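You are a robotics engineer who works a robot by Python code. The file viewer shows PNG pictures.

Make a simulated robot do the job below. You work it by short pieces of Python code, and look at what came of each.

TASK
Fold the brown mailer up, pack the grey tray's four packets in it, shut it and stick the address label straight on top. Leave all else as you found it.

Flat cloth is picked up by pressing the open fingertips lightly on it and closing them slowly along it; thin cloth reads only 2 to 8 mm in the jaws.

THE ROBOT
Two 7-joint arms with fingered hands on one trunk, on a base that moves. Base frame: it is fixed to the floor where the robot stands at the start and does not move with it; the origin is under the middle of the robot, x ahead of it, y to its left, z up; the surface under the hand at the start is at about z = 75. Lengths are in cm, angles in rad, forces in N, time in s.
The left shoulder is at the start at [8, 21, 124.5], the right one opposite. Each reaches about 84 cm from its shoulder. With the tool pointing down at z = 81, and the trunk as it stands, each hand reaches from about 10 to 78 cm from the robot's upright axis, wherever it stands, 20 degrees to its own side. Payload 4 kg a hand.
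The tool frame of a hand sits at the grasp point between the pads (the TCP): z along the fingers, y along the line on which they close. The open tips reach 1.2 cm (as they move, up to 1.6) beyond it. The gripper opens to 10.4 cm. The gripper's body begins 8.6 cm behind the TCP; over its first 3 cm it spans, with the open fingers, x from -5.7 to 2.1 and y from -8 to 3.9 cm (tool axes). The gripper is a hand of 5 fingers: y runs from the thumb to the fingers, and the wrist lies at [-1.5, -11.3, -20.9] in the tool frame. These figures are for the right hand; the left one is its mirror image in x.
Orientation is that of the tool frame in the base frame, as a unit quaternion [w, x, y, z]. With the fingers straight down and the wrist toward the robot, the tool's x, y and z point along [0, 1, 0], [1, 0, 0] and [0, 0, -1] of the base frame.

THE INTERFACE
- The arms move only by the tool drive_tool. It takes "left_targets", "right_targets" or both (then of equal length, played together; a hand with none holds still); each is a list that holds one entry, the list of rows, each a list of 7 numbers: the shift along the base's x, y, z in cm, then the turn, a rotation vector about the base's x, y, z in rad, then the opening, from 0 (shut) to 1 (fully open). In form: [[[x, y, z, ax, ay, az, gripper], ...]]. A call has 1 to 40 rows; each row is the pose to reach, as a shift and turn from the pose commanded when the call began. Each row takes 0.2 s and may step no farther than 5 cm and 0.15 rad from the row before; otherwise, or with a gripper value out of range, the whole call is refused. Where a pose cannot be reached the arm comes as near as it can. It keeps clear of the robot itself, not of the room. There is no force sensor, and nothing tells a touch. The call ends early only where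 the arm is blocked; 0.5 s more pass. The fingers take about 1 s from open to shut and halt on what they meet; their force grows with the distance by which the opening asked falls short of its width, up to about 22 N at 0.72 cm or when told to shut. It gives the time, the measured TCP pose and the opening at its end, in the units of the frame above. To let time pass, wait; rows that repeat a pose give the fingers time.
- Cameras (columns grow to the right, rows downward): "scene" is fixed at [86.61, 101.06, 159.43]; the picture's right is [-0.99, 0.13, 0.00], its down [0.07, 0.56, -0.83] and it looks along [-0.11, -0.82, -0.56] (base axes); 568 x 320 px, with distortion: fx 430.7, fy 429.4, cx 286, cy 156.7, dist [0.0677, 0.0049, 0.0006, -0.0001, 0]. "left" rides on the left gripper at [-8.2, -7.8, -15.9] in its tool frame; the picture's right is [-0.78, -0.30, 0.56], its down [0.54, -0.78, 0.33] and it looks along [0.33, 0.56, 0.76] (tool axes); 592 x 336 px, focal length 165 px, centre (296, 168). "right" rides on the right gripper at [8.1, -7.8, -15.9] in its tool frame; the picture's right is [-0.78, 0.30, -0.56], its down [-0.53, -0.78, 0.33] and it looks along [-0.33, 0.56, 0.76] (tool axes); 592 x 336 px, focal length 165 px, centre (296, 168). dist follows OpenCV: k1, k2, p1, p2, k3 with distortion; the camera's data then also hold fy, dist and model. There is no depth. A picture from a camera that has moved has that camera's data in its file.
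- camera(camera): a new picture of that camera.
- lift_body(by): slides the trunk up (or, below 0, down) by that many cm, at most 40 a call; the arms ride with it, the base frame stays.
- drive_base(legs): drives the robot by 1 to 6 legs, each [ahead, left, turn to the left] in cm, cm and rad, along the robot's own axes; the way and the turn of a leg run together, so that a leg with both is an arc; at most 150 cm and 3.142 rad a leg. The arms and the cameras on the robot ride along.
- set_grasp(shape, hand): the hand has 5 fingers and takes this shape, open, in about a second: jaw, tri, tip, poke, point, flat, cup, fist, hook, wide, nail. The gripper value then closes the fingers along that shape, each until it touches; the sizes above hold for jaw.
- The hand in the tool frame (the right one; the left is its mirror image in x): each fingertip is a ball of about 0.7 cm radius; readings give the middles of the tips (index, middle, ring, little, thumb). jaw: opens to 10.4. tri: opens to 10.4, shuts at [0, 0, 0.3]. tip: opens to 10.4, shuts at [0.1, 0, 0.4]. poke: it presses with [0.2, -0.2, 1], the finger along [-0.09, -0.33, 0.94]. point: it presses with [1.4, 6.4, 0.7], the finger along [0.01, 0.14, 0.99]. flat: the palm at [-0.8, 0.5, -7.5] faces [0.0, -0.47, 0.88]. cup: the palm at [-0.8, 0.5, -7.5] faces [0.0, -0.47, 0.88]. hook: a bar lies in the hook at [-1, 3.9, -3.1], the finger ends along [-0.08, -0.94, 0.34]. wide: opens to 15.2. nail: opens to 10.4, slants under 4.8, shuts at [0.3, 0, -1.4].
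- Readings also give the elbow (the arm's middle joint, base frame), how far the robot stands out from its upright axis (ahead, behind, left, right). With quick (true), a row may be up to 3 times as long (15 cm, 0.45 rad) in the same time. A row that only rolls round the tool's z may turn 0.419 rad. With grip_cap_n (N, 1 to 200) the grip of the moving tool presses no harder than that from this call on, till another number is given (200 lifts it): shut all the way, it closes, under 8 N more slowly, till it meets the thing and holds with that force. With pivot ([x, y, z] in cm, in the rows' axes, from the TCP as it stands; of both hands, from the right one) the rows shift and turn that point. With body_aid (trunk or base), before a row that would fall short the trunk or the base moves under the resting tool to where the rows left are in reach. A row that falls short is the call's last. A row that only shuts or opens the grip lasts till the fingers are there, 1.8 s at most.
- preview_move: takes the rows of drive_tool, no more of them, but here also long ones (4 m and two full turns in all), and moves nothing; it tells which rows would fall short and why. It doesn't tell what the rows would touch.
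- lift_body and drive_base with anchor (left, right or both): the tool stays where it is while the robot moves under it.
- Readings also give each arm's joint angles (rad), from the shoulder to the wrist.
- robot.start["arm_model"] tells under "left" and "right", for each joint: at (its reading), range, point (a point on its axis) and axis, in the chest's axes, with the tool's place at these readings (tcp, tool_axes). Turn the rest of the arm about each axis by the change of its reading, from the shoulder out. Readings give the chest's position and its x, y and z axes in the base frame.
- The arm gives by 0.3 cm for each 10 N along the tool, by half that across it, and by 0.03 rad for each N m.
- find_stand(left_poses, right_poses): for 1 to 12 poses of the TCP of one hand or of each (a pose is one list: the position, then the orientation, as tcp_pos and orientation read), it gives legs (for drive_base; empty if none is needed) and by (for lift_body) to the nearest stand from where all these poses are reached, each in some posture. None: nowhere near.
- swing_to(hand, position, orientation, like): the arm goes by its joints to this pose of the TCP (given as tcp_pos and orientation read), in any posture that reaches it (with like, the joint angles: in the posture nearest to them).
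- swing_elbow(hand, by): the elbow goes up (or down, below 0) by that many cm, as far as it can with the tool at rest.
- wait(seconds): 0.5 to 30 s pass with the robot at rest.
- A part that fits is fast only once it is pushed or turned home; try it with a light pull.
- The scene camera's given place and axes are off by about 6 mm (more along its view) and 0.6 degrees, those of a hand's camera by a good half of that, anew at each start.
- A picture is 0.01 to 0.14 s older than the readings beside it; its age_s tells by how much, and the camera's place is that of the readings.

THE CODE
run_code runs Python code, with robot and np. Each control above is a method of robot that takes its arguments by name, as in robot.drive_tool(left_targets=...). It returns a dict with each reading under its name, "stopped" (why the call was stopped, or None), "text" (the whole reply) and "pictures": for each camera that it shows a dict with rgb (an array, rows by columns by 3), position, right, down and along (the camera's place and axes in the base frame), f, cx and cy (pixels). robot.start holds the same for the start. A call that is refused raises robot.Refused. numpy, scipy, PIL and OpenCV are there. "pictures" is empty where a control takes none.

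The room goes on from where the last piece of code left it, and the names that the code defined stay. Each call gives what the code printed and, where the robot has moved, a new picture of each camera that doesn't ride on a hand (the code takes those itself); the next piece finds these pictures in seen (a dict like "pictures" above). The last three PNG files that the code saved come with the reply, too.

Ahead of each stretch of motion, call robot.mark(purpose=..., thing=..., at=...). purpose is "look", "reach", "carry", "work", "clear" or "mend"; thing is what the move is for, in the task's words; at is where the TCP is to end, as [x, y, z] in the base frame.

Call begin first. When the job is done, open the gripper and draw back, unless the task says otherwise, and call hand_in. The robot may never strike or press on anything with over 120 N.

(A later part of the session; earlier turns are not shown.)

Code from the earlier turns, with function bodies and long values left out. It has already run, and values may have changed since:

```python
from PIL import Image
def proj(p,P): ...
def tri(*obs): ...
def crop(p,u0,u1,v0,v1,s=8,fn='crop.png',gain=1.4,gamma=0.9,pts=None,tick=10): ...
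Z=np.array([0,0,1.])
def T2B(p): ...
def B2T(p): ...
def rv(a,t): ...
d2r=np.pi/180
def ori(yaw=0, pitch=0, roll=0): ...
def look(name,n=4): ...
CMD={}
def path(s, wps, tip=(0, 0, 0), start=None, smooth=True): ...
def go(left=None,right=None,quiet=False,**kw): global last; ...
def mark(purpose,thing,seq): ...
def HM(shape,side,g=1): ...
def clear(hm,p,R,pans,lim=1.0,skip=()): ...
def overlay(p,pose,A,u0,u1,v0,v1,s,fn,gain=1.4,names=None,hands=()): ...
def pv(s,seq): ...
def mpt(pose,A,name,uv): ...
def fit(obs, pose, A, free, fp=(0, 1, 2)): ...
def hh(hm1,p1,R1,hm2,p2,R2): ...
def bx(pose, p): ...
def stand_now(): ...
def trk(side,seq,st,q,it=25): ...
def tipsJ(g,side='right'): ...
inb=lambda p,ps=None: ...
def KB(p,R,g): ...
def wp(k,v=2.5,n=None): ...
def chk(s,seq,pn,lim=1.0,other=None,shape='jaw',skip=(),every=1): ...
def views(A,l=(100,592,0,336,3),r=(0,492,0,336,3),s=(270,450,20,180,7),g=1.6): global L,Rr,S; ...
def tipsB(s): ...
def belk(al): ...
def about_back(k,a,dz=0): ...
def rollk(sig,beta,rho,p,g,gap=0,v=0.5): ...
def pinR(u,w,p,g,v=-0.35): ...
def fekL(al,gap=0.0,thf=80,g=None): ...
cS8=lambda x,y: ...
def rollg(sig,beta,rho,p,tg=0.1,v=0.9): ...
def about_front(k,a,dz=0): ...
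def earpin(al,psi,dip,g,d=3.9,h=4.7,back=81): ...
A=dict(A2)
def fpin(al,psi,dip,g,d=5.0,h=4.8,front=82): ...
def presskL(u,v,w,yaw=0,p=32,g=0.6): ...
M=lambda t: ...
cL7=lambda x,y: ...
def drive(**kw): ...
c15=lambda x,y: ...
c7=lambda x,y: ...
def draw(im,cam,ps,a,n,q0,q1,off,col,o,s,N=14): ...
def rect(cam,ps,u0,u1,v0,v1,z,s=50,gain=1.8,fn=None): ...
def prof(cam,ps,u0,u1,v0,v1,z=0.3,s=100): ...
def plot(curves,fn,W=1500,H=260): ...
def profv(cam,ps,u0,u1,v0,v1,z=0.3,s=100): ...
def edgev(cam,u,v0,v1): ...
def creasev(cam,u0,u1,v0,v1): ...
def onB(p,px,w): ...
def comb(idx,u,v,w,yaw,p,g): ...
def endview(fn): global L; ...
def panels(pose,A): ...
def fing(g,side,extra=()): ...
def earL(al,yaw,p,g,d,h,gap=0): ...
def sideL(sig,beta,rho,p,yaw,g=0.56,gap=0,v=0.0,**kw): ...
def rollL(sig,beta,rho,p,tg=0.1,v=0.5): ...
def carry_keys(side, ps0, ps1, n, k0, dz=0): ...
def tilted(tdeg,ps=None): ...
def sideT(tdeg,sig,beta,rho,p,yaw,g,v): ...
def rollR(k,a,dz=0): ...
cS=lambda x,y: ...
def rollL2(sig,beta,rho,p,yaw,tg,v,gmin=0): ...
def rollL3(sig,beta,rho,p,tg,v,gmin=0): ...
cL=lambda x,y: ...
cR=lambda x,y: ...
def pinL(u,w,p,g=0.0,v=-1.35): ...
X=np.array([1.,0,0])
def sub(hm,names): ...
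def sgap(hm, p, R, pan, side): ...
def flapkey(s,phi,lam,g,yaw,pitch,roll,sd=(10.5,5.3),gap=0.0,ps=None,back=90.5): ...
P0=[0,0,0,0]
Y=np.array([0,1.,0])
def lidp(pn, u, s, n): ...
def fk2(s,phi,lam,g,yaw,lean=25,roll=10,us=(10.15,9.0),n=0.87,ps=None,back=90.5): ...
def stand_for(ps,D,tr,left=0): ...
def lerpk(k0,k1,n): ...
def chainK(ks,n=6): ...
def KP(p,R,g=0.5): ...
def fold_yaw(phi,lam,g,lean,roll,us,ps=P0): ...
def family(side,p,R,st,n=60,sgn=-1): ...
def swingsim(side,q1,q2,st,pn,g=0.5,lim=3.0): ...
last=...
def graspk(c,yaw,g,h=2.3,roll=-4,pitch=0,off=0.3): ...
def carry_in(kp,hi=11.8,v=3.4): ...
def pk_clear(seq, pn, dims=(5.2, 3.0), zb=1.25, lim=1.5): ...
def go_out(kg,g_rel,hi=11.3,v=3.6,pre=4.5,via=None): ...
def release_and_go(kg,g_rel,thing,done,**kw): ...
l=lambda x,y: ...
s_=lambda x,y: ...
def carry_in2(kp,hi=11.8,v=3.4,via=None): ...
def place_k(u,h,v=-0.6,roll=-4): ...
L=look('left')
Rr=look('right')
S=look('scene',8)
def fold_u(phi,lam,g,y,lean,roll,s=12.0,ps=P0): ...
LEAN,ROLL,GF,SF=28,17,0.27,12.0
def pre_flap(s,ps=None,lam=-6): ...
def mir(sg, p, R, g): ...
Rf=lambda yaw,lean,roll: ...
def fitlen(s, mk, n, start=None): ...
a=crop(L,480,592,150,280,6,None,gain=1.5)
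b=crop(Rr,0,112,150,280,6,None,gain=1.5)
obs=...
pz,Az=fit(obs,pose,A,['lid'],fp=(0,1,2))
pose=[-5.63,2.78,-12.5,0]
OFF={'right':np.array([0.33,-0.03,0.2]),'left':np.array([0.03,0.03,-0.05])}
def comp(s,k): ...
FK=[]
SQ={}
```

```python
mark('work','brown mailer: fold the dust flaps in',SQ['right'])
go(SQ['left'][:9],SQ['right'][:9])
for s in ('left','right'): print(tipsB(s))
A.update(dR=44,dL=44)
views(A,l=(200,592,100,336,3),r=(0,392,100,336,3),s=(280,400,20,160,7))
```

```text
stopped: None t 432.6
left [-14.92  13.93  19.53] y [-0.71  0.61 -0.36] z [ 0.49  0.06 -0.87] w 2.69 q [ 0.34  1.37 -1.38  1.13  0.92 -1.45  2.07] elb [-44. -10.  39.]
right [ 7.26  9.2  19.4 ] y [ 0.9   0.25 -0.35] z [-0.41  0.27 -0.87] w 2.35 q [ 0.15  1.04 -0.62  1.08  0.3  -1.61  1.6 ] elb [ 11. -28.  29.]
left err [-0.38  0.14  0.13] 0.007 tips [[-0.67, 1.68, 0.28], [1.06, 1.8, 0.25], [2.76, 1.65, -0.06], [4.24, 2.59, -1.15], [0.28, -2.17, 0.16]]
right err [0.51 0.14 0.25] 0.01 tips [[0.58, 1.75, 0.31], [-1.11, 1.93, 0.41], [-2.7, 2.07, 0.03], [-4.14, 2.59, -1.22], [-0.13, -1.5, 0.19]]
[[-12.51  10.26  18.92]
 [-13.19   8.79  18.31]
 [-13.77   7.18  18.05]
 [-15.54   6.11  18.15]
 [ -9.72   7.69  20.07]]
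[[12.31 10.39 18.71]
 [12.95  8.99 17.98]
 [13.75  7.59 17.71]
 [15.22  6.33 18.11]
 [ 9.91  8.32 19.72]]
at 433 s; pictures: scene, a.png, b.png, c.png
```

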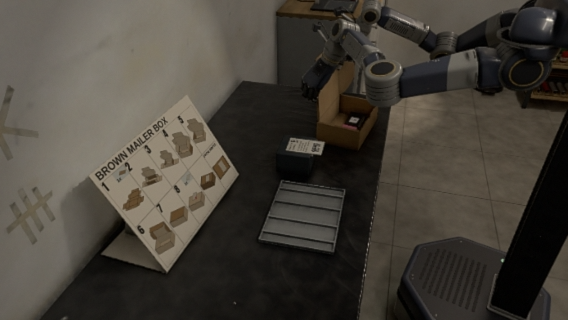

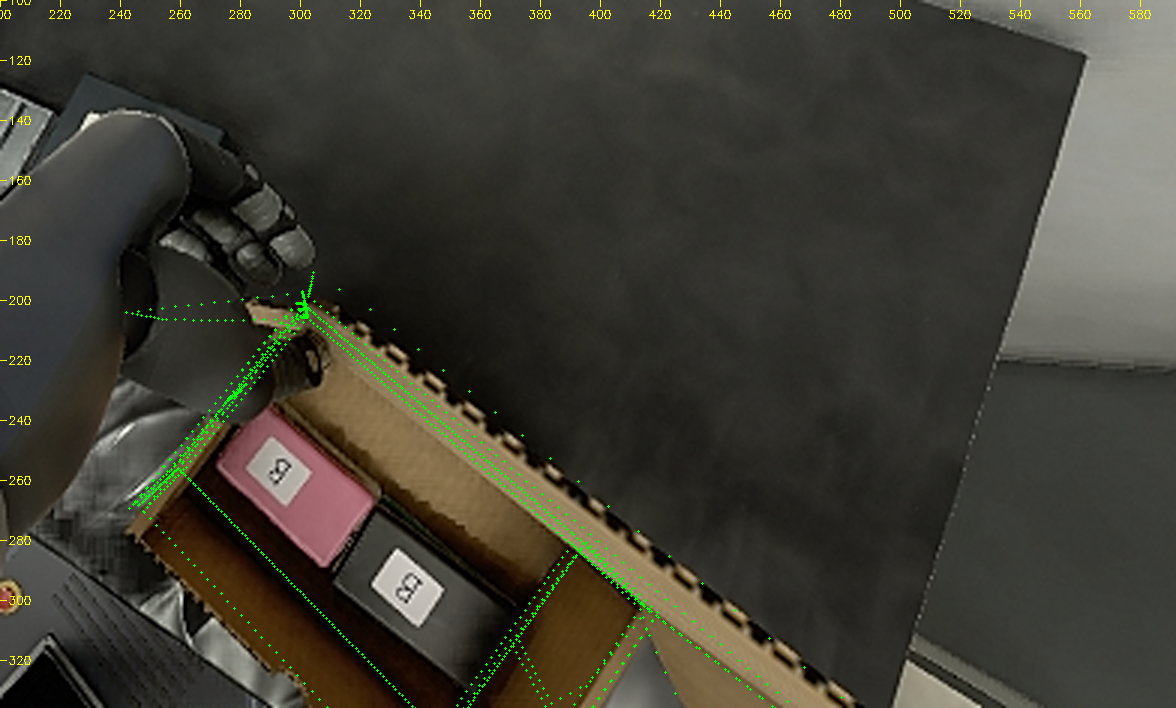

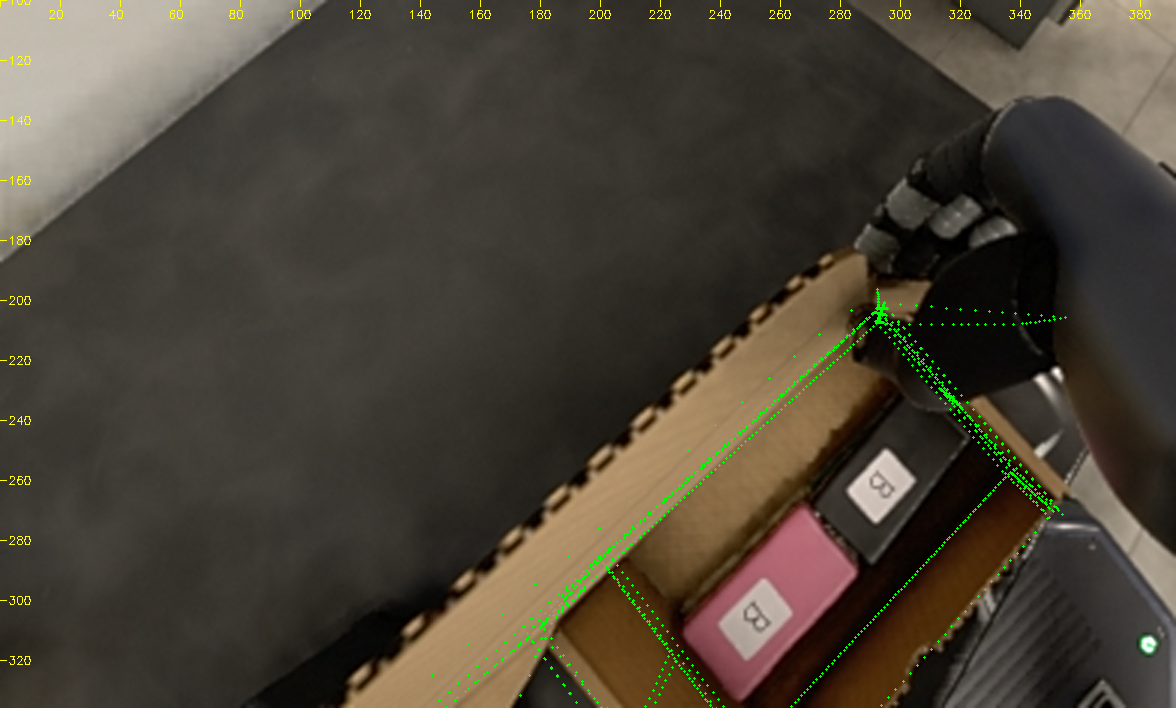

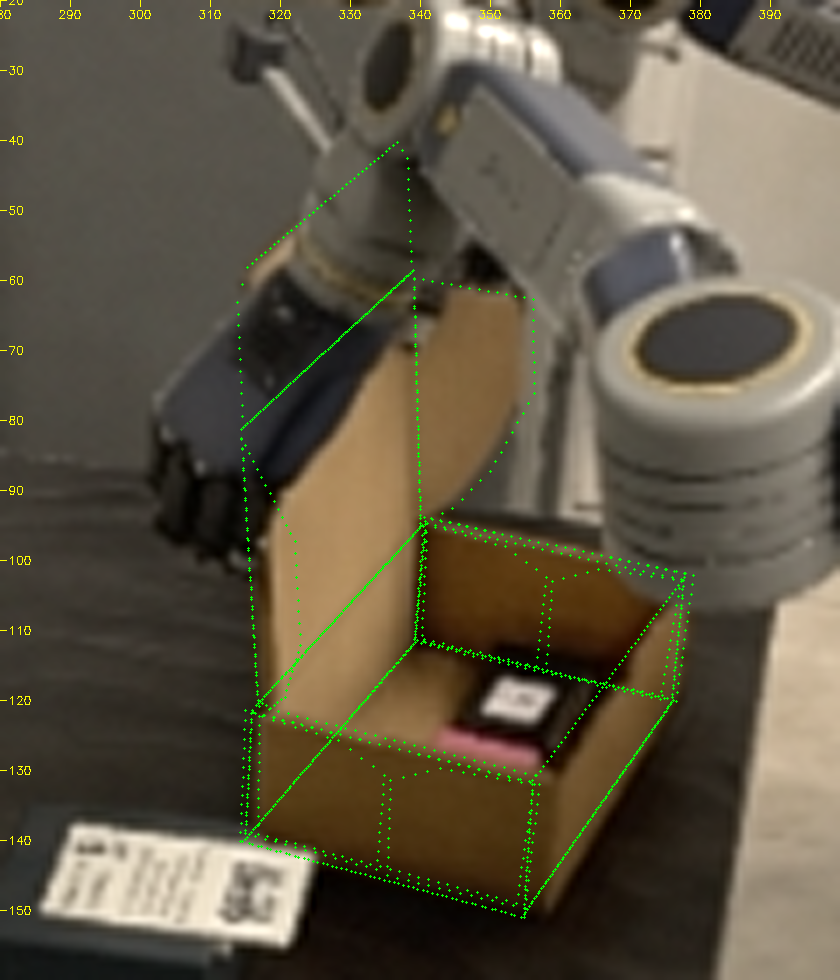

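```python
go(SQ['left'][9:],SQ['right'][9:])
for s in ('left','right'): print(tipsB(s))
A.update(dR=97,dL=97)
views(A,l=(150,542,100,336,3),r=(50,442,100,336,3),s=(280,400,20,160,7))
```

```text
stopped: None t 434.7
left [-14.15  12.08  18.99] y [-0.87 -0.07 -0.5 ] z [ 0.49  0.07 -0.87] w 2.65 q [ 0.11  1.41 -1.22  0.71  1.1  -1.75  2.47] elb [-38.  -9.  39.]
right [ 6.12  7.9  19.15] y [ 0.75 -0.44 -0.49] z [-0.42  0.26 -0.87] w 2.12 q [-0.04  1.25 -0.45  0.62  0.31 -1.87  2.11] elb [  7. -23.  34.]
left err [-0.25  0.   -0.1 ] 0.003 tips [[-0.63, 1.88, 0.41], [1.12, 2.18, 0.37], [2.72, 2.31, 0.07], [4.32, 2.64, -1.2], [0.03, -2.16, 0.35]]
right err [0.68 0.12 0.31] 0.015 tips [[0.56, 1.56, 0.25], [-1.14, 2.19, 0.47], [-2.72, 2.66, -0.06], [-4.26, 2.65, -1.17], [-0.12, -1.74, 0.25]]
[[-11.89   7.43  17.71]
 [-11.62   5.68  17.56]
 [-11.38   4.07  17.72]
 [-11.76   2.25  18.62]
 [ -8.36   7.81  19.76]]
[[11.72  7.71 18.17]
 [11.61  5.96 17.65]
 [11.75  4.25 17.86]
 [11.78  2.6  18.81]
 [ 8.76  7.93 19.79]]
at 435 s; pictures: scene, a.png, b.png, c.png
```

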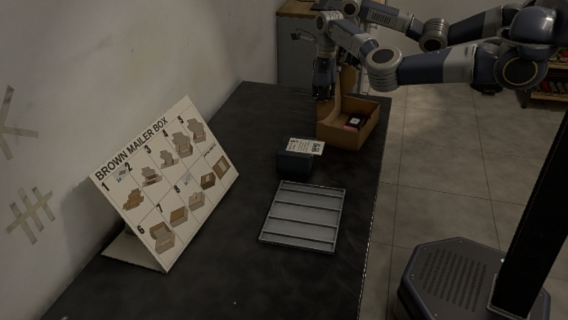

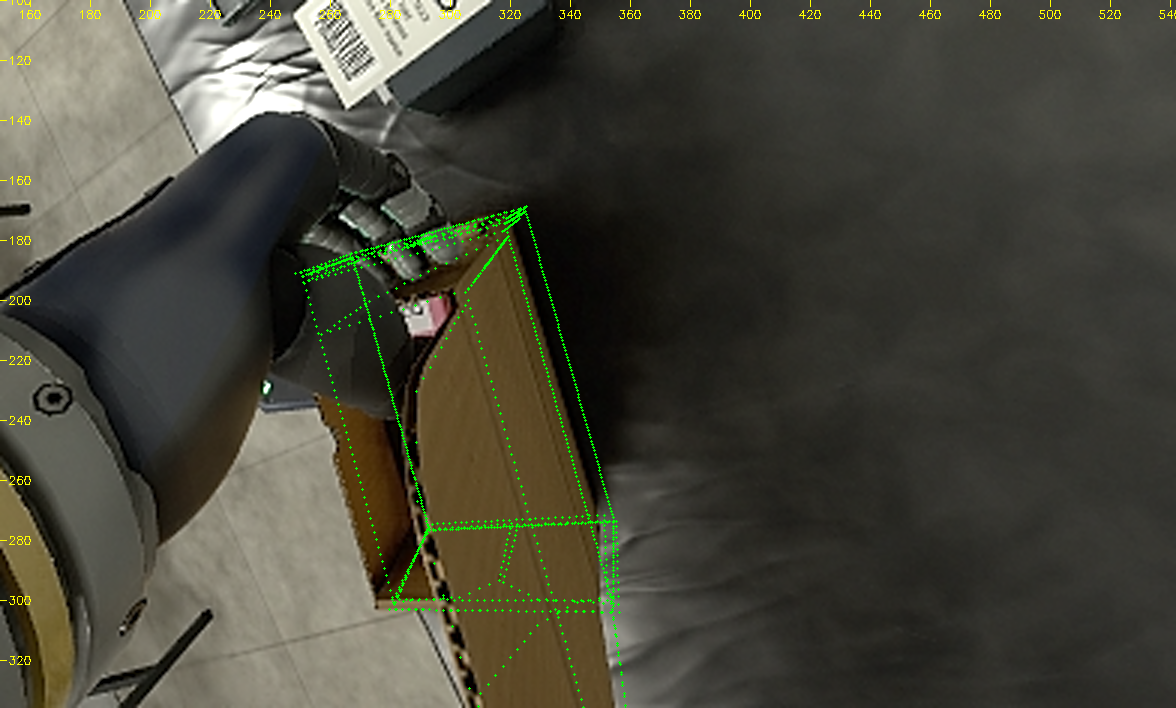

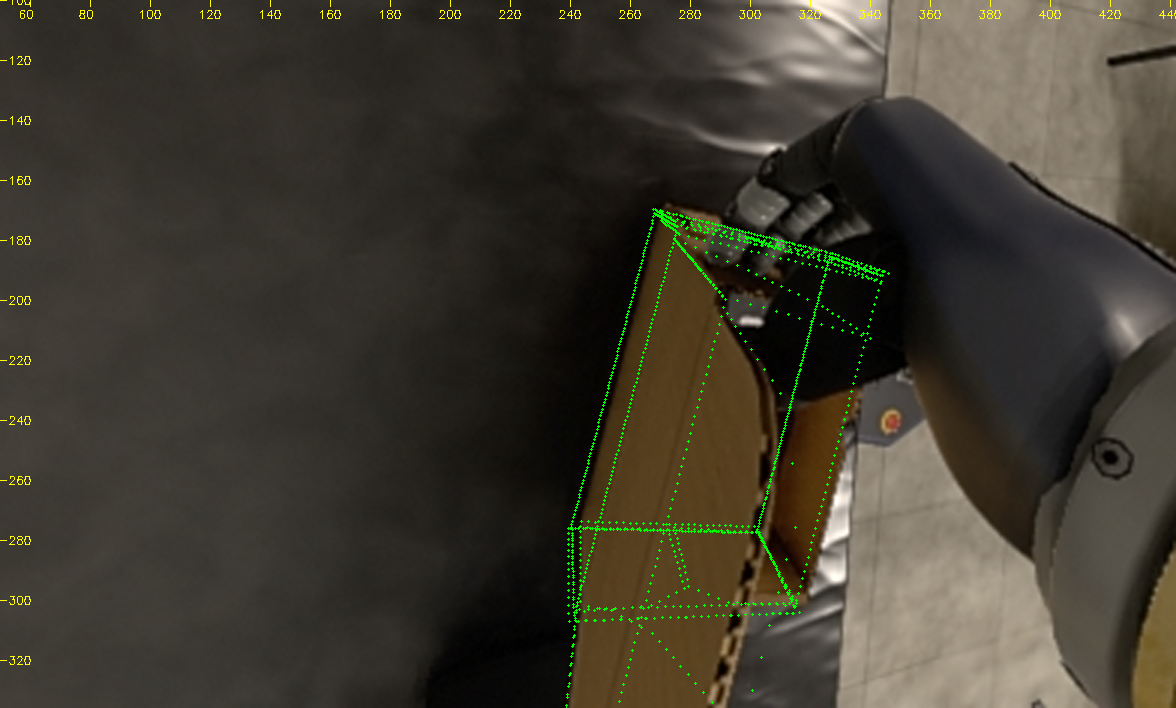

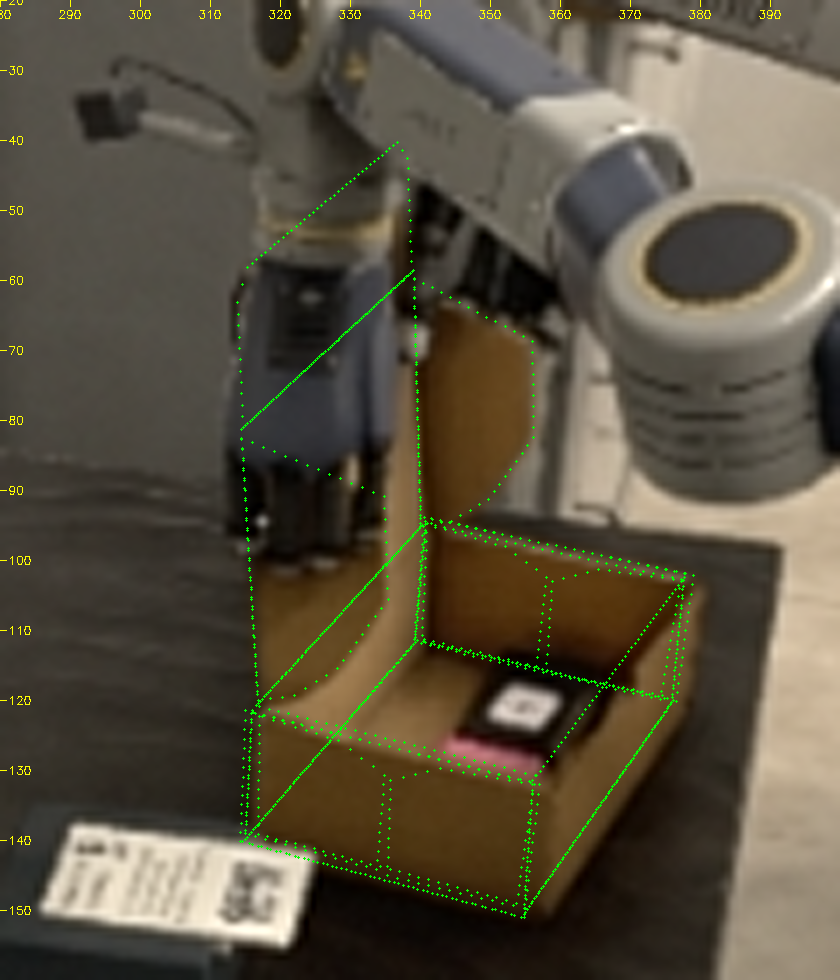

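```python
L=look('left',8);Rr=look('right',8);S=look('scene',8)
a=crop(L,260,340,160,240,8,None,gain=2.6);b=crop(Rr,255,335,160,240,8,None,gain=2.6);Image.fromarray(np.hstack([a,b])).save('a.png')
a=crop(L,255,365,250,336,6,None,gain=2.2);b=crop(Rr,230,340,250,336,6,None,gain=2.2);Image.fromarray(np.hstack([a,b])).save('b.png')
crop(S,305,390,55,158,10,'c.png',gain=2.2)
```

```text
at 435 s; pictures: a.png, b.png, c.png
```

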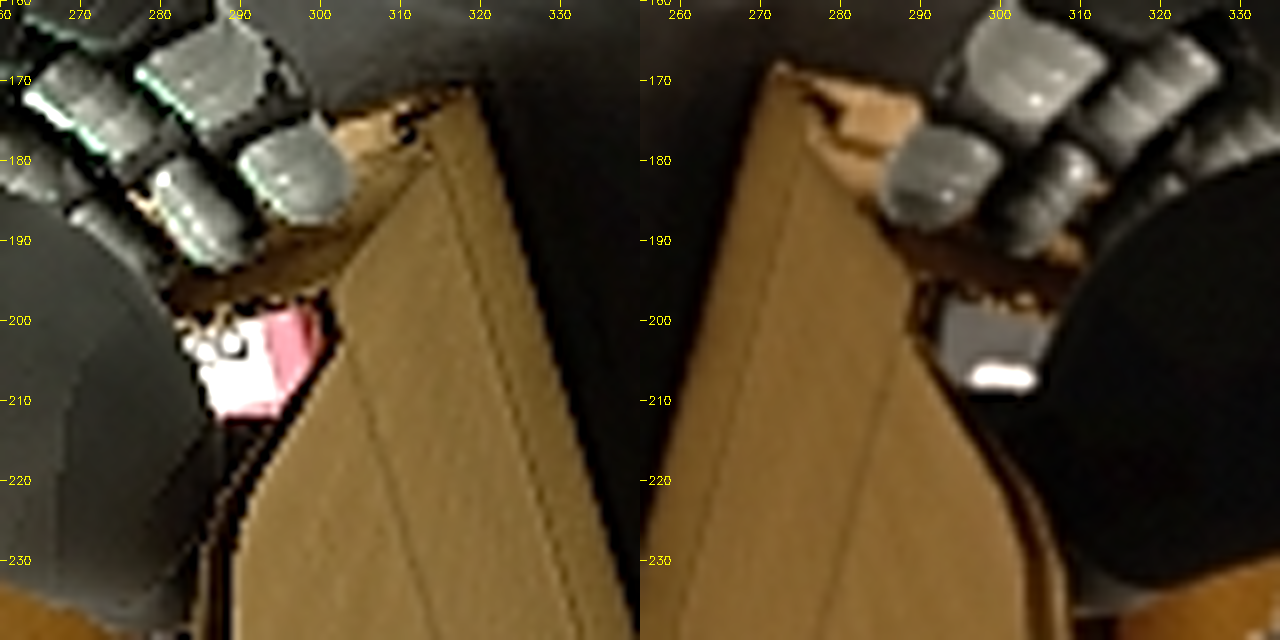

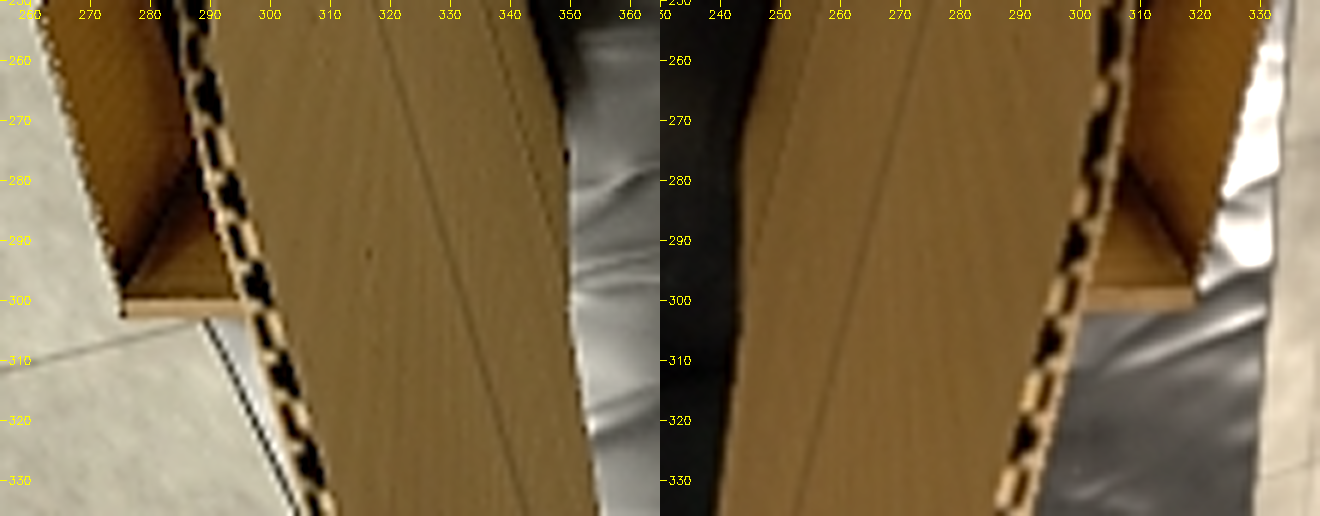

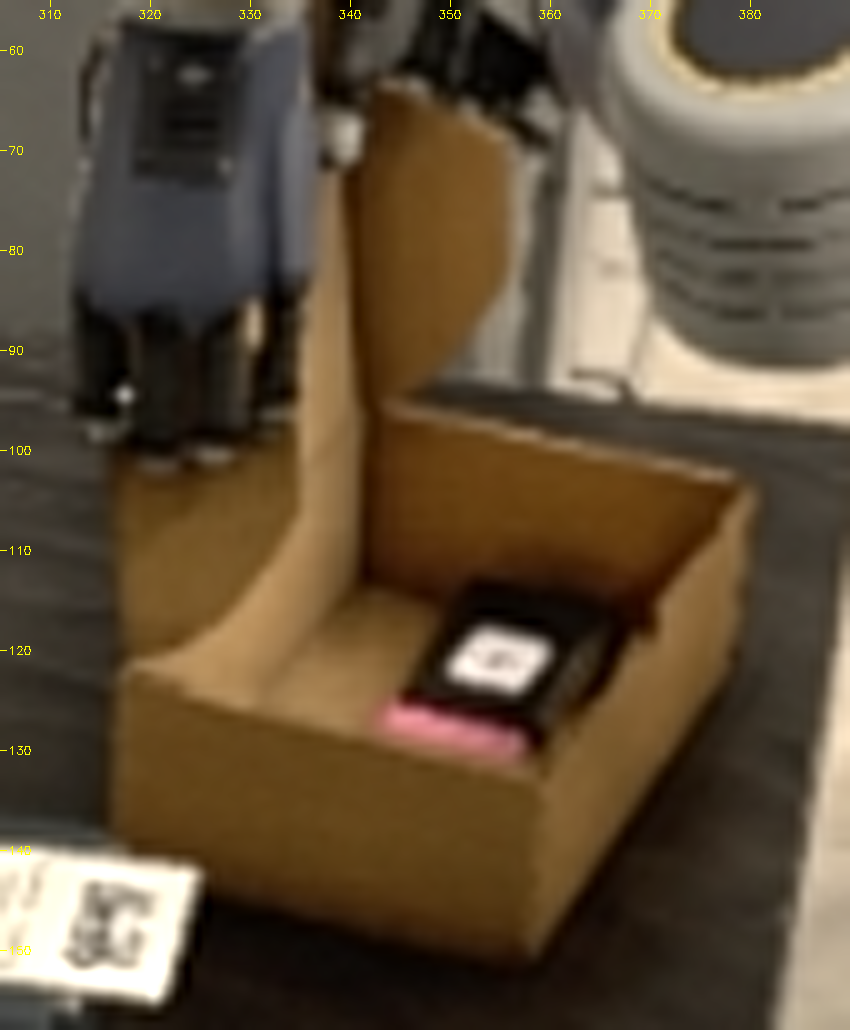

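```python
obs=[(L,'tR',(19.8,-7.75),(275.5,302.7)),(Rr,'tL',(-19.8,-7.75),(319.3,301)),(L,'tL',(-19.8,7.75),(318.5,171)),(Rr,'tR',(19.8,7.75),(272,168.3)),
(L,'lid',(-11.05,30.15),(301.2,198)),(Rr,'lid',(11.05,30.15),(289,198.5)),(S,'tL',(-19.8,-7.75),(359,133.3)),(S,'base',(-12.2,-7.7),(358,151)),(S,'tL',(-19.8,7.75),(317,121.5)),(S,'tR',(19.8,-7.75),(380,103))]
pz,Az=fit(obs,pose,A,['lid'],fp=(0,1,2));print(np.round(pose,2))
def flapang(pic,c,px):
    best=[]
    for phi in np.arange(80,106,0.5):
        sg=1 if c=='R' else -1;P=np.array([mpt(pz,{**Az,'d'+c:phi},'d'+c,(sg*(11.05+6.95*t),29.7-2.6*t)) for t in np.linspace(0,1,100)])
        q=proj(pic,P);best.append((np.linalg.norm(q-px,axis=1).min(),phi))
    return min(best)
print(flapang(L,'L',(283,199.8)),flapang(L,'L',(292,198.0)),flapang(Rr,'R',(305,199)),flapang(Rr,'R',(298,197.3)))
Az.update(dR=92,dL=92)
overlay(L,pz,Az,260,340,160,240,8,'a.png',2.6,names=('dL','tL','lid'));overlay(Rr,pz,Az,255,335,160,240,8,'b.png',2.6,names=('dR','tR','lid'));overlay(S,pz,Az,305,390,55,158,8,'c.png',2.2)
```

```text
pose [ -5.45   2.54 -11.24   0.  ] {'lid': np.float64(-7.0)} res [ 5.4  2.7 -0.5  1.8 -2.1  2.2  3.   4.5  1.3  0.4  1.   0.8 -0.4 -1.3
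 -1.6  0.  -0.7  0.4 -0.7 -1.3]
[ -5.63   2.78 -12.5    0.  ]
(np.float64(0.11363255097679548), np.float64(86.5)) (np.float64(0.050006144946050955), np.float64(83.5)) (np.float64(0.16310896786566442), np.float64(87.0)) (np.float64(0.24706492870806532), np.float64(80.0))
at 435 s; pictures: a.png, b.png, c.png
```

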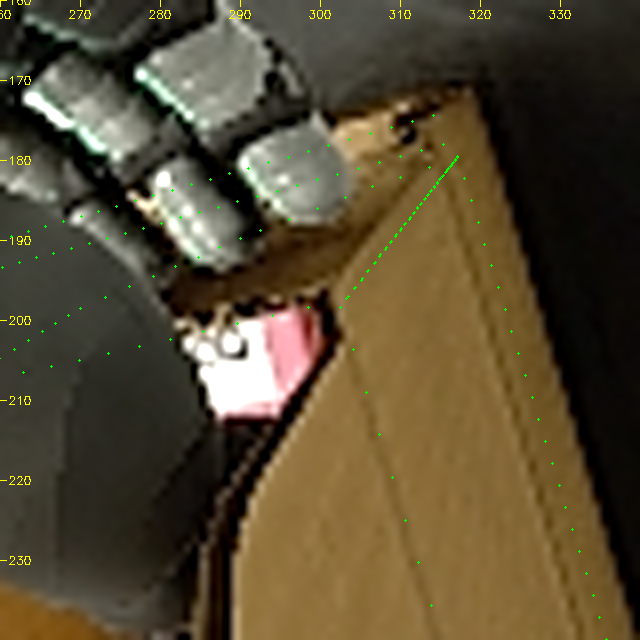

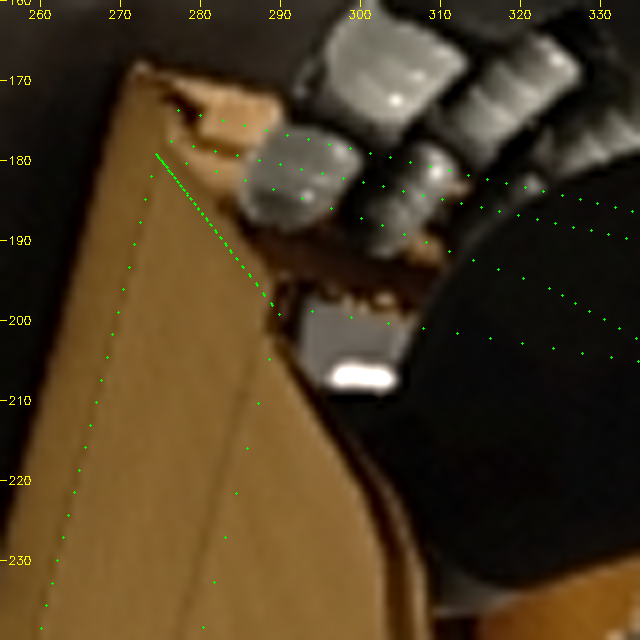

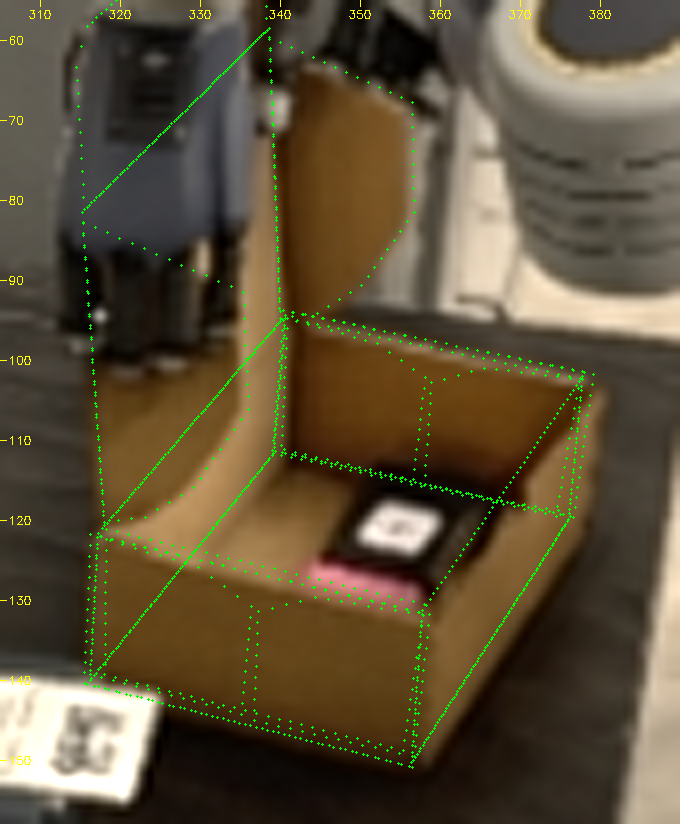

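```python
pose=[-5.55,2.35,-12.0,0];Rb=rv(Z,pose[2]*d2r);A.update(lid=-7,dR=95,dL=92)
def hinge_rot(k,a):
    c=bx(pose,(0,7.53,7.88));Rh=Rb@rv(X,a*d2r)@Rb.T;return [c+Rh@(k[0]-c),Rh@k[1],k[2]]
def twist(s,k,a,inw=0.0):
    sg=1 if s=='right' else -1;c=k[0]+k[1]@tipsJ(k[2],s)[1];Rt=rv(Z,-sg*a*d2r);return [c+Rt@(k[0]-c)-Rb@X*sg*inw,Rt@k[1],k[2]]
K0={s:[CMD[s][0].copy(),CMD[s][1].copy(),CMD[s][2]] for s in CMD}
def lowk(s,lam,f=1.0): return hinge_rot(twist(s,K0[s],(6.5 if s=='left' else 5)*f,0.1*f),lam+7)
for lam in (28,42,46,50):
    pn_=panels(pose,{**A,'lid':lam,'dR':98,'dL':98})
    print(lam,[clear(HM('jaw',s,GF),lowk(s,lam)[0]+OFF[s],lowk(s,lam)[1],pn_,2.0,skip=('lid','tuck','dR','dL','iR','iL','eFR','eFL')) for s in CMD])
SQ={s:[lowk(s,lam,f) for lam,f in ((-4,0.5),(2,1),(8.5,1),(15,1),(20,1),(25,1),(29,1))] for s in CMD}
for s in CMD: print(pv(s,SQ[s]+[lowk(s,l_) for l_ in (35,41,47)]))
robot.mark(purpose='work',thing='brown mailer: bring the lid down with the dust flaps inside',at=[float(v) for v in T2B(lowk('right',46)[0]).round(1)])
go(SQ['left'],SQ['right'])
for s in ('left','right'): print(tipsB(s))
A.update(lid=29,dR=97,dL=97)
views(A,l=(200,420,100,336,4),r=(170,390,100,336,4),s=(290,400,40,160,8),g=2.0)
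```

```text
28 [[], []]
42 [[], []]
46 [[], ['sR-little 2.0', 'tR-little 2.0']]
50 [['front-little 1.8', 'sL-little 1.1', 'tL-little 1.1'], ['front-little 1.7', 'sR-little 1.1', 'tR-little 1.1']]
every row is in reach
every row is in reach
stopped: None t 437.4
left [-15.41   5.61  17.15] y [-0.78  0.19 -0.6 ] z [ 0.58  0.58 -0.58] w 2.85 q [ 0.45  0.92 -1.31  1.66  0.33 -1.64  3.02] elb [-47. -16.  26.]
right [ 4.6   1.49 17.09] y [ 0.79 -0.15 -0.6 ] z [-0.3   0.76 -0.58] w 2.75 q [ 0.21  0.55 -0.61  1.67 -0.   -1.61  2.36] elb [  8. -38.  18.]
left err [-0.08 -0.09 -0.02] 0.008 tips [[-0.63, 2.07, 0.41], [1.12, 2.18, 0.37], [2.65, 2.11, 0.14], [4.31, 2.34, -1.19], [0.0, -2.22, 0.25]]
right err [ 0.45 -0.04  0.24] 0.007 tips [[0.67, 2.07, 0.33], [-1.27, 2.15, 0.36], [-2.75, 2.17, 0.0], [-4.27, 2.35, -1.16], [-0.05, -2.15, 0.27]]
[[-12.05   1.93  16.03]
 [-11.46   0.63  15.01]
 [-10.91  -0.65  14.33]
 [-11.03  -2.76  14.04]
 [ -8.43   1.26  18.33]]
[[11.88  2.03 16.03]
 [11.16  0.63 14.89]
 [10.76 -0.7  14.27]
 [10.82 -2.6  13.99]
 [ 8.24  1.38 18.19]]
at 437 s; pictures: scene, a.png, b.png, c.png
```

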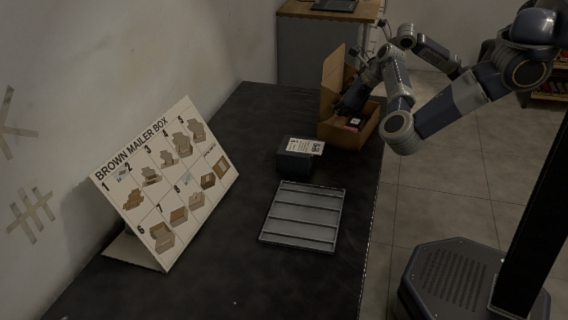

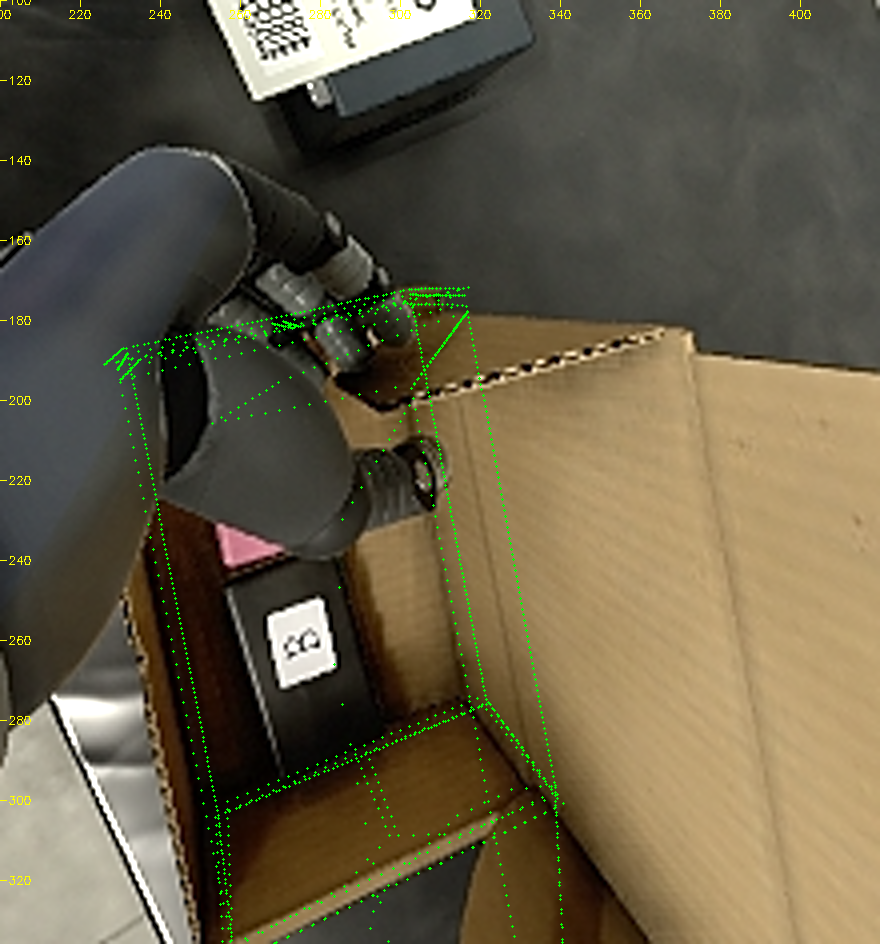

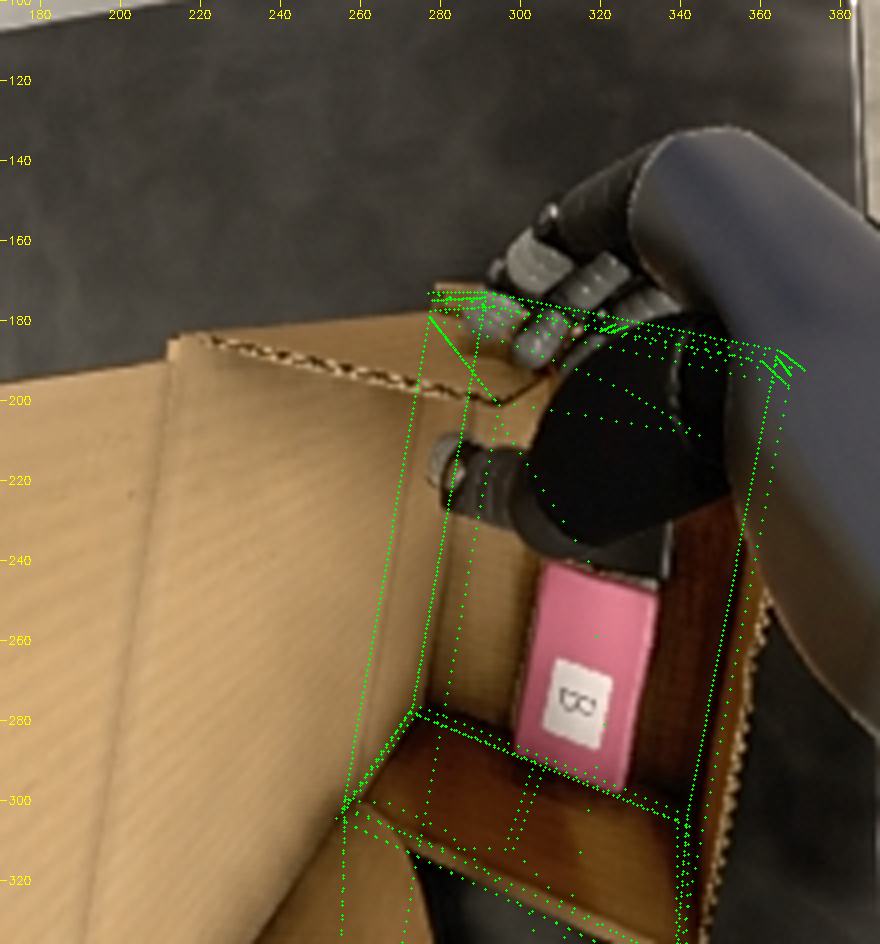

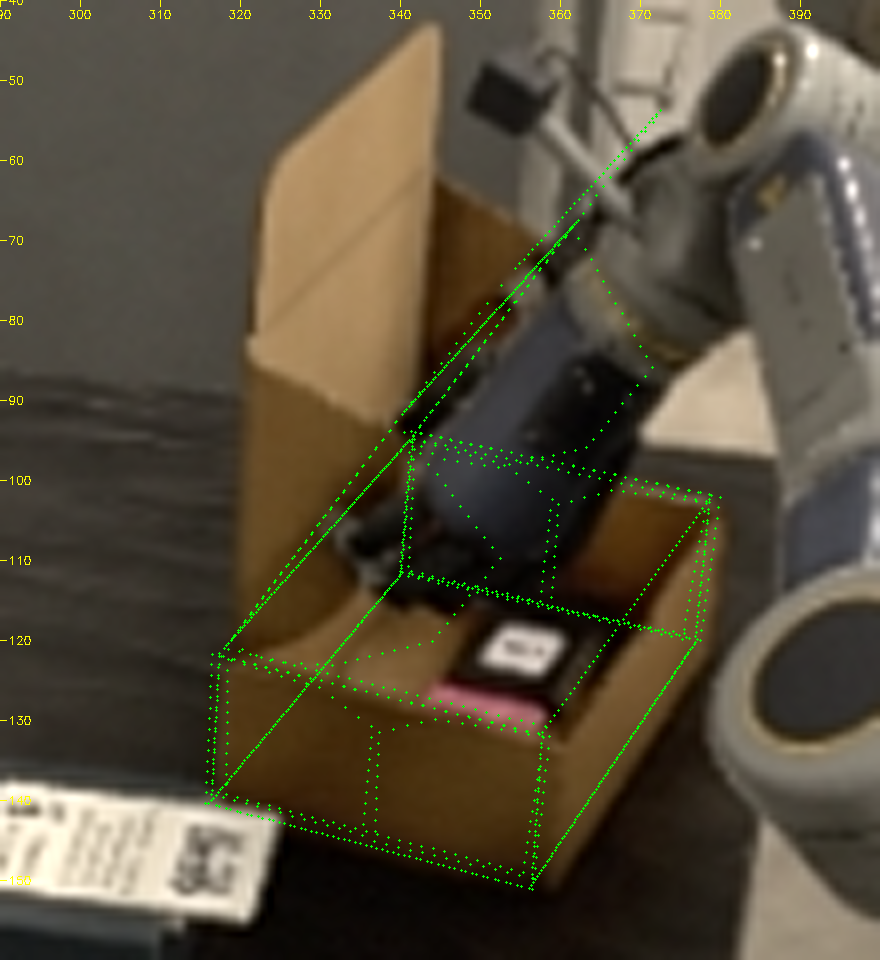

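```python
L=look('left',8);Rr=look('right',8);S=look('scene',8)
a=crop(L,300,360,280,336,11,None,gain=2.4);b=crop(Rr,235,295,280,336,11,None,gain=2.4);Image.fromarray(np.hstack([a,b])).save('a.png')
q=lambda x,y:(200+x/4,100+y/4);r_=lambda x,y:(170+x/4,100+y/4);s_=lambda x,y:(290+x/8,40+y/8)
obs=[(L,'lid',(-11.05,30.15),q(690,333)),(Rr,'lid',(11.05,30.15),r_(170,338)),(L,'dL',(-18,27.1),q(380,408)),(Rr,'dR',(18,27.1),r_(500,403)),
(L,'tR',(20.75,7.3),q(525,788)),(Rr,'tL',(-20.75,7.3),r_(365,803)),(Rr,'base',(12.25,7.75),r_(436,285)),(L,'base',(11.25,7.45),q(468,702)),(Rr,'base',(-11.25,7.45),r_(425,708)),
(S,'tL',(-19.8,-7.75),s_(568,745)),(S,'base',(-12.2,-7.7),s_(555,890)),(S,'tL',(-19.8,7.75),s_(230,652)),(S,'lid',(-11.05,30.15),s_(249,345)),(S,'lid',(11.05,30.15),s_(436,160))]
pz,Az=fit(obs,pose,{**A,'lid':0},['lid','dL','dR'],fp=(0,1,2));print(np.round(pose,2))
overlay(L,pz,Az,240,400,160,336,5,'b.png',2.0,names=('dL','tL','lid','dR','tR'));overlay(S,pz,Az,305,390,40,158,8,'c.png',2.2)
```

```text
pose [-5.31  1.96 -9.76  0.  ] {'lid': np.float64(-0.1), 'dL': np.float64(91.9), 'dR': np.float64(94.1)} res [ 0.8  0.9  0.9  1.5  0.4 -0.1 -0.6 -0.1  7.3  0.4 -0.4  1.8 11.6  0.9
  3.9 -2.9  1.1 -1.   0.5 -1.2 -0.2 -0.3 -0.2  0.9  1.5 -0.5 -0.6 -0.9]
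[ -5.55   2.35 -12.     0.  ]
at 437 s; pictures: a.png, b.png, c.png
```

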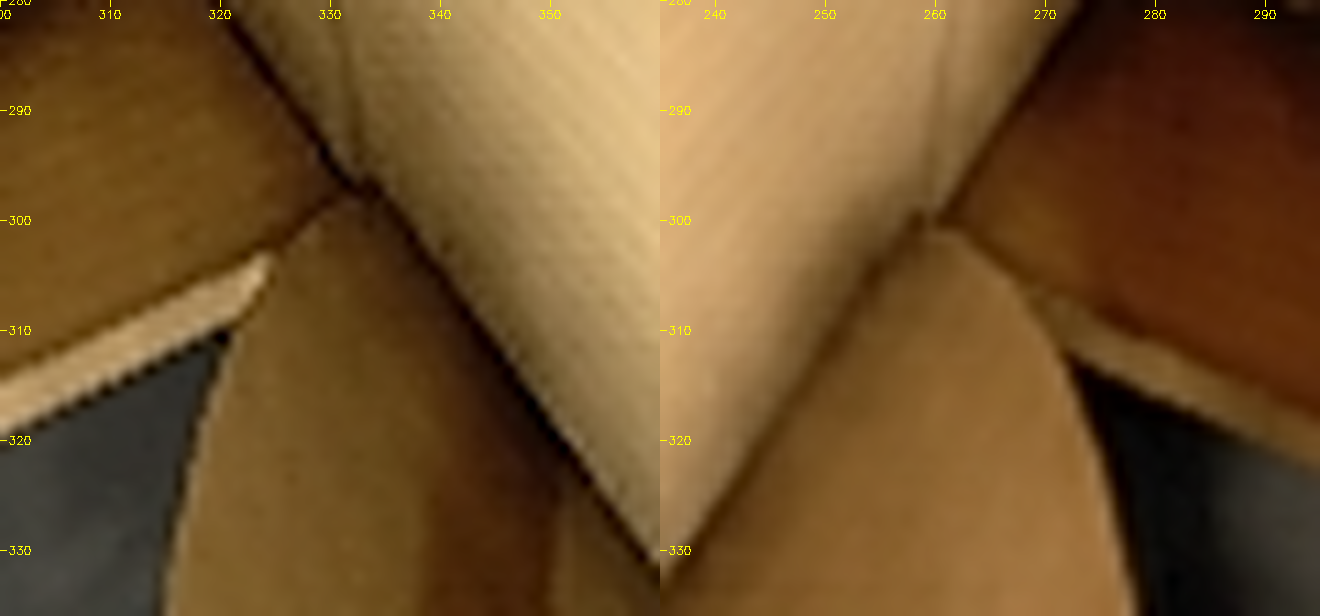

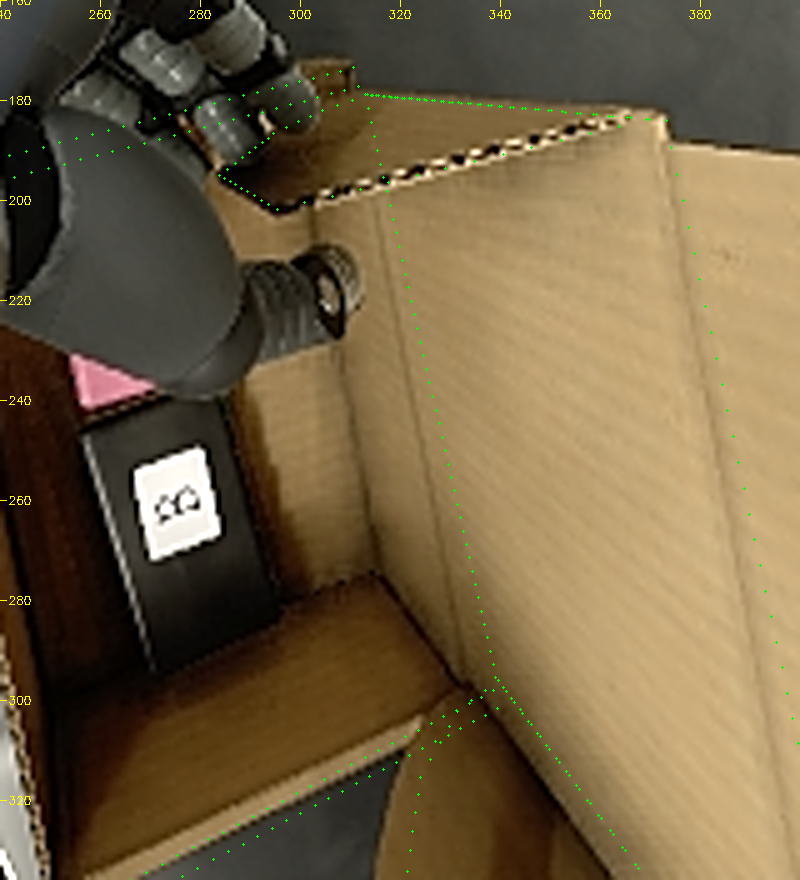

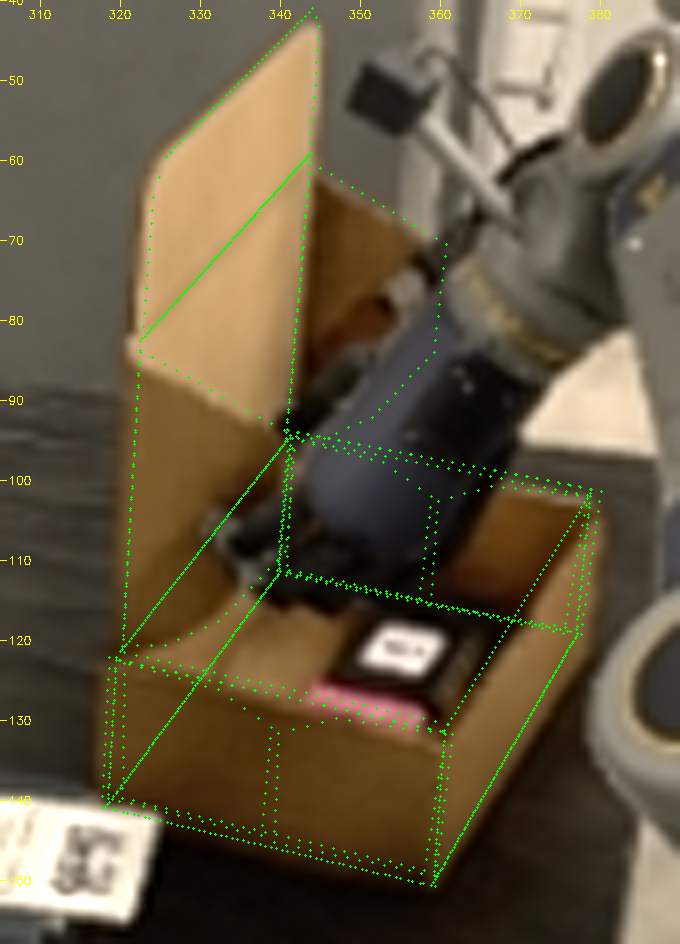

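```python
obs=[o for i,o in enumerate(obs) if i!=6]
pz,Az=fit(obs,pose,{**A,'lid':0},['lid','dL','dR'],fp=(0,1,2))
pose=[float(x) for x in pz];Rb=rv(Z,pose[2]*d2r);A.update(lid=round(Az['lid'],1),dL=Az['dL'],dR=Az['dR'])
def pinch_flap(s,phi,lam,g=0.0,sd=(11.2,3.3),lean=21,roll=2,yaw=-99,rollabs=None):
    sg=1 if s=='right' else -1;c='R' if sg>0 else 'L'
    pn_=panels(pose,{**A,'lid':lam-(A['back']-90),'dR':phi,'dL':phi});Rp,t,_=pn_['d'+c]
    R=Rb@rv(X,(lam+roll if rollabs is None else rollabs)*d2r)@rv(Y,sg*lean*d2r)@ori(sg*yaw,0)
    P=Rp@np.array([sg*(11.05+sd[1]),15.33+sd[0],0])+t
    return [P-R@np.array([0,0,0.33]),R,g],pn_
st=stand_now()
for lean in (18,22,26):
    for lam in (-2,30,50):
        k,pn_=pinch_flap('right',99,lam,0.03,lean=lean);kl,_=pinch_flap('left',99,lam,0.03,lean=lean);hm=HM('jaw','right',0.03)
        Rp,t,_=pn_['dR'];tp=((k[0]+tipsJ(0.03)@k[1].T-t)@Rp);
        print(lean,lam,inb(k[0]).round(1),clear(hm,k[0],k[1],pn_,1.5,skip=('iR','eFR','dR')),'thumb',round(float(sgap(sub(hm,['thumb']),k[0],k[1],pn_['dR'],1)[0]),2),hh(hm,k[0],k[1],HM('jaw','left',.03),kl[0],kl[1]), [(round(a-11.05,1),round(b-15.33,1),round(c,1)) for a,b,c in tp.tolist()] if lam<0 else '')
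    for s in CMD:
        r=trk(s,chainK([CMD[s]]+[pinch_flap(s,99,l_,lean=lean)[0] for l_ in (-2,25,52)],8),st,np.array(last[s+'_joint angles']));print('   ',s,r[:3],r[3].round(2))
```

```text
pose [ -5.47   1.53 -10.47   0.  ] {'lid': np.float64(-2.0), 'dL': np.float64(92.1), 'dR': np.float64(93.1)} res [ 2.1  0.6  2.   1.6  1.5 -0.4  0.9  0.2  4.5  1.8  1.2  2.5  1.6 -1.8
  2.4 -0.6  1.2 -0.8  0.5  0.2  0.7  1.   1.  -0.6 -0.3 -0.8]
18 -2 [10.6  4.7 19.5] ['lid-thumb 1.5', 'tuck-thumb 0.6'] thumb -0.2 wrist/wrist 3.5 [(2.7, 10.9, -0.8), (4.4, 10.9, -0.8), (6.0, 11.3, -1.0), (7.5, 12.4, -1.6), (3.3, 11.5, 0.9)]
18 30 [10.6 -1.1 16.2] ['lid-thumb 1.5', 'tuck-thumb 0.6'] thumb -0.2 wrist/wrist 3.5 
18 50 [10.6 -3.4 12.8] ['front-little 1.3', 'lid-thumb 1.5', 'tuck-thumb 0.6', 'sR-little 1.3', 'tR-little 1.2'] thumb -0.2 wrist/wrist 3.5 
    left (np.float64(0.0), np.float64(0.19), 22) [-1.43  0.3   0.97  1.7  -0.95 -1.3   2.36]
    right (np.float64(0.0), np.float64(0.19), 29) [-1.58  0.66  1.68  1.8  -0.78 -0.81  1.61]
22 -2 [10.7  4.7 19.5] ['lid-thumb 1.5', 'tuck-thumb 0.8'] thumb -0.34 wrist/wrist 6.8 [(2.7, 10.8, -0.8), (4.4, 10.8, -0.8), (6.0, 11.2, -1.0), (7.5, 12.3, -1.7), (3.3, 11.6, 0.9)]
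22 30 [10.7 -1.1 16.2] ['lid-thumb 1.5', 'tuck-thumb 0.8'] thumb -0.34 wrist/wrist 6.8 
22 50 [10.7 -3.4 12.8] ['front-little 1.3', 'lid-thumb 1.5', 'tuck-thumb 0.8', 'sR-little 1.3', 'tR-little 1.2'] thumb -0.34 wrist/wrist 6.8 
    left (np.float64(0.0), np.float64(0.16), 22) [-1.7   0.71  1.63  1.75 -1.11 -0.88  2.02]
    right (np.float64(0.0), np.float64(0.19), 29) [-1.54  0.72  1.74  1.83 -0.62 -0.79  1.38]
26 -2 [10.7  4.7 19.5] ['lid-thumb 1.5', 'tuck-thumb 1.0'] thumb -0.49 wrist/wrist 10.2 [(2.7, 10.7, -0.7), (4.4, 10.8, -0.8), (6.0, 11.2, -1.0), (7.4, 12.2, -1.8), (3.3, 11.6, 0.8)]
26 30 [10.7 -1.  16.2] ['lid-thumb 1.5', 'tuck-thumb 1.0'] thumb -0.49 wrist/wrist 10.2 
26 50 [10.7 -3.4 12.8] ['front-little 1.3', 'lid-thumb 1.5', 'tuck-thumb 1.0', 'sR-little 1.2', 'tR-little 1.1'] thumb -0.49 wrist/wrist 10.2 
    left (np.float64(0.0), np.float64(0.19), 22) [-1.62  1.03  1.88  1.79 -1.01 -0.56  1.61]
    right (np.float64(0.0), np.float64(0.17), 29) [-1.49  0.73  1.76  1.84 -0.46 -0.82  1.22]
at 437 s; pictures: none, as the robot has not moved
```

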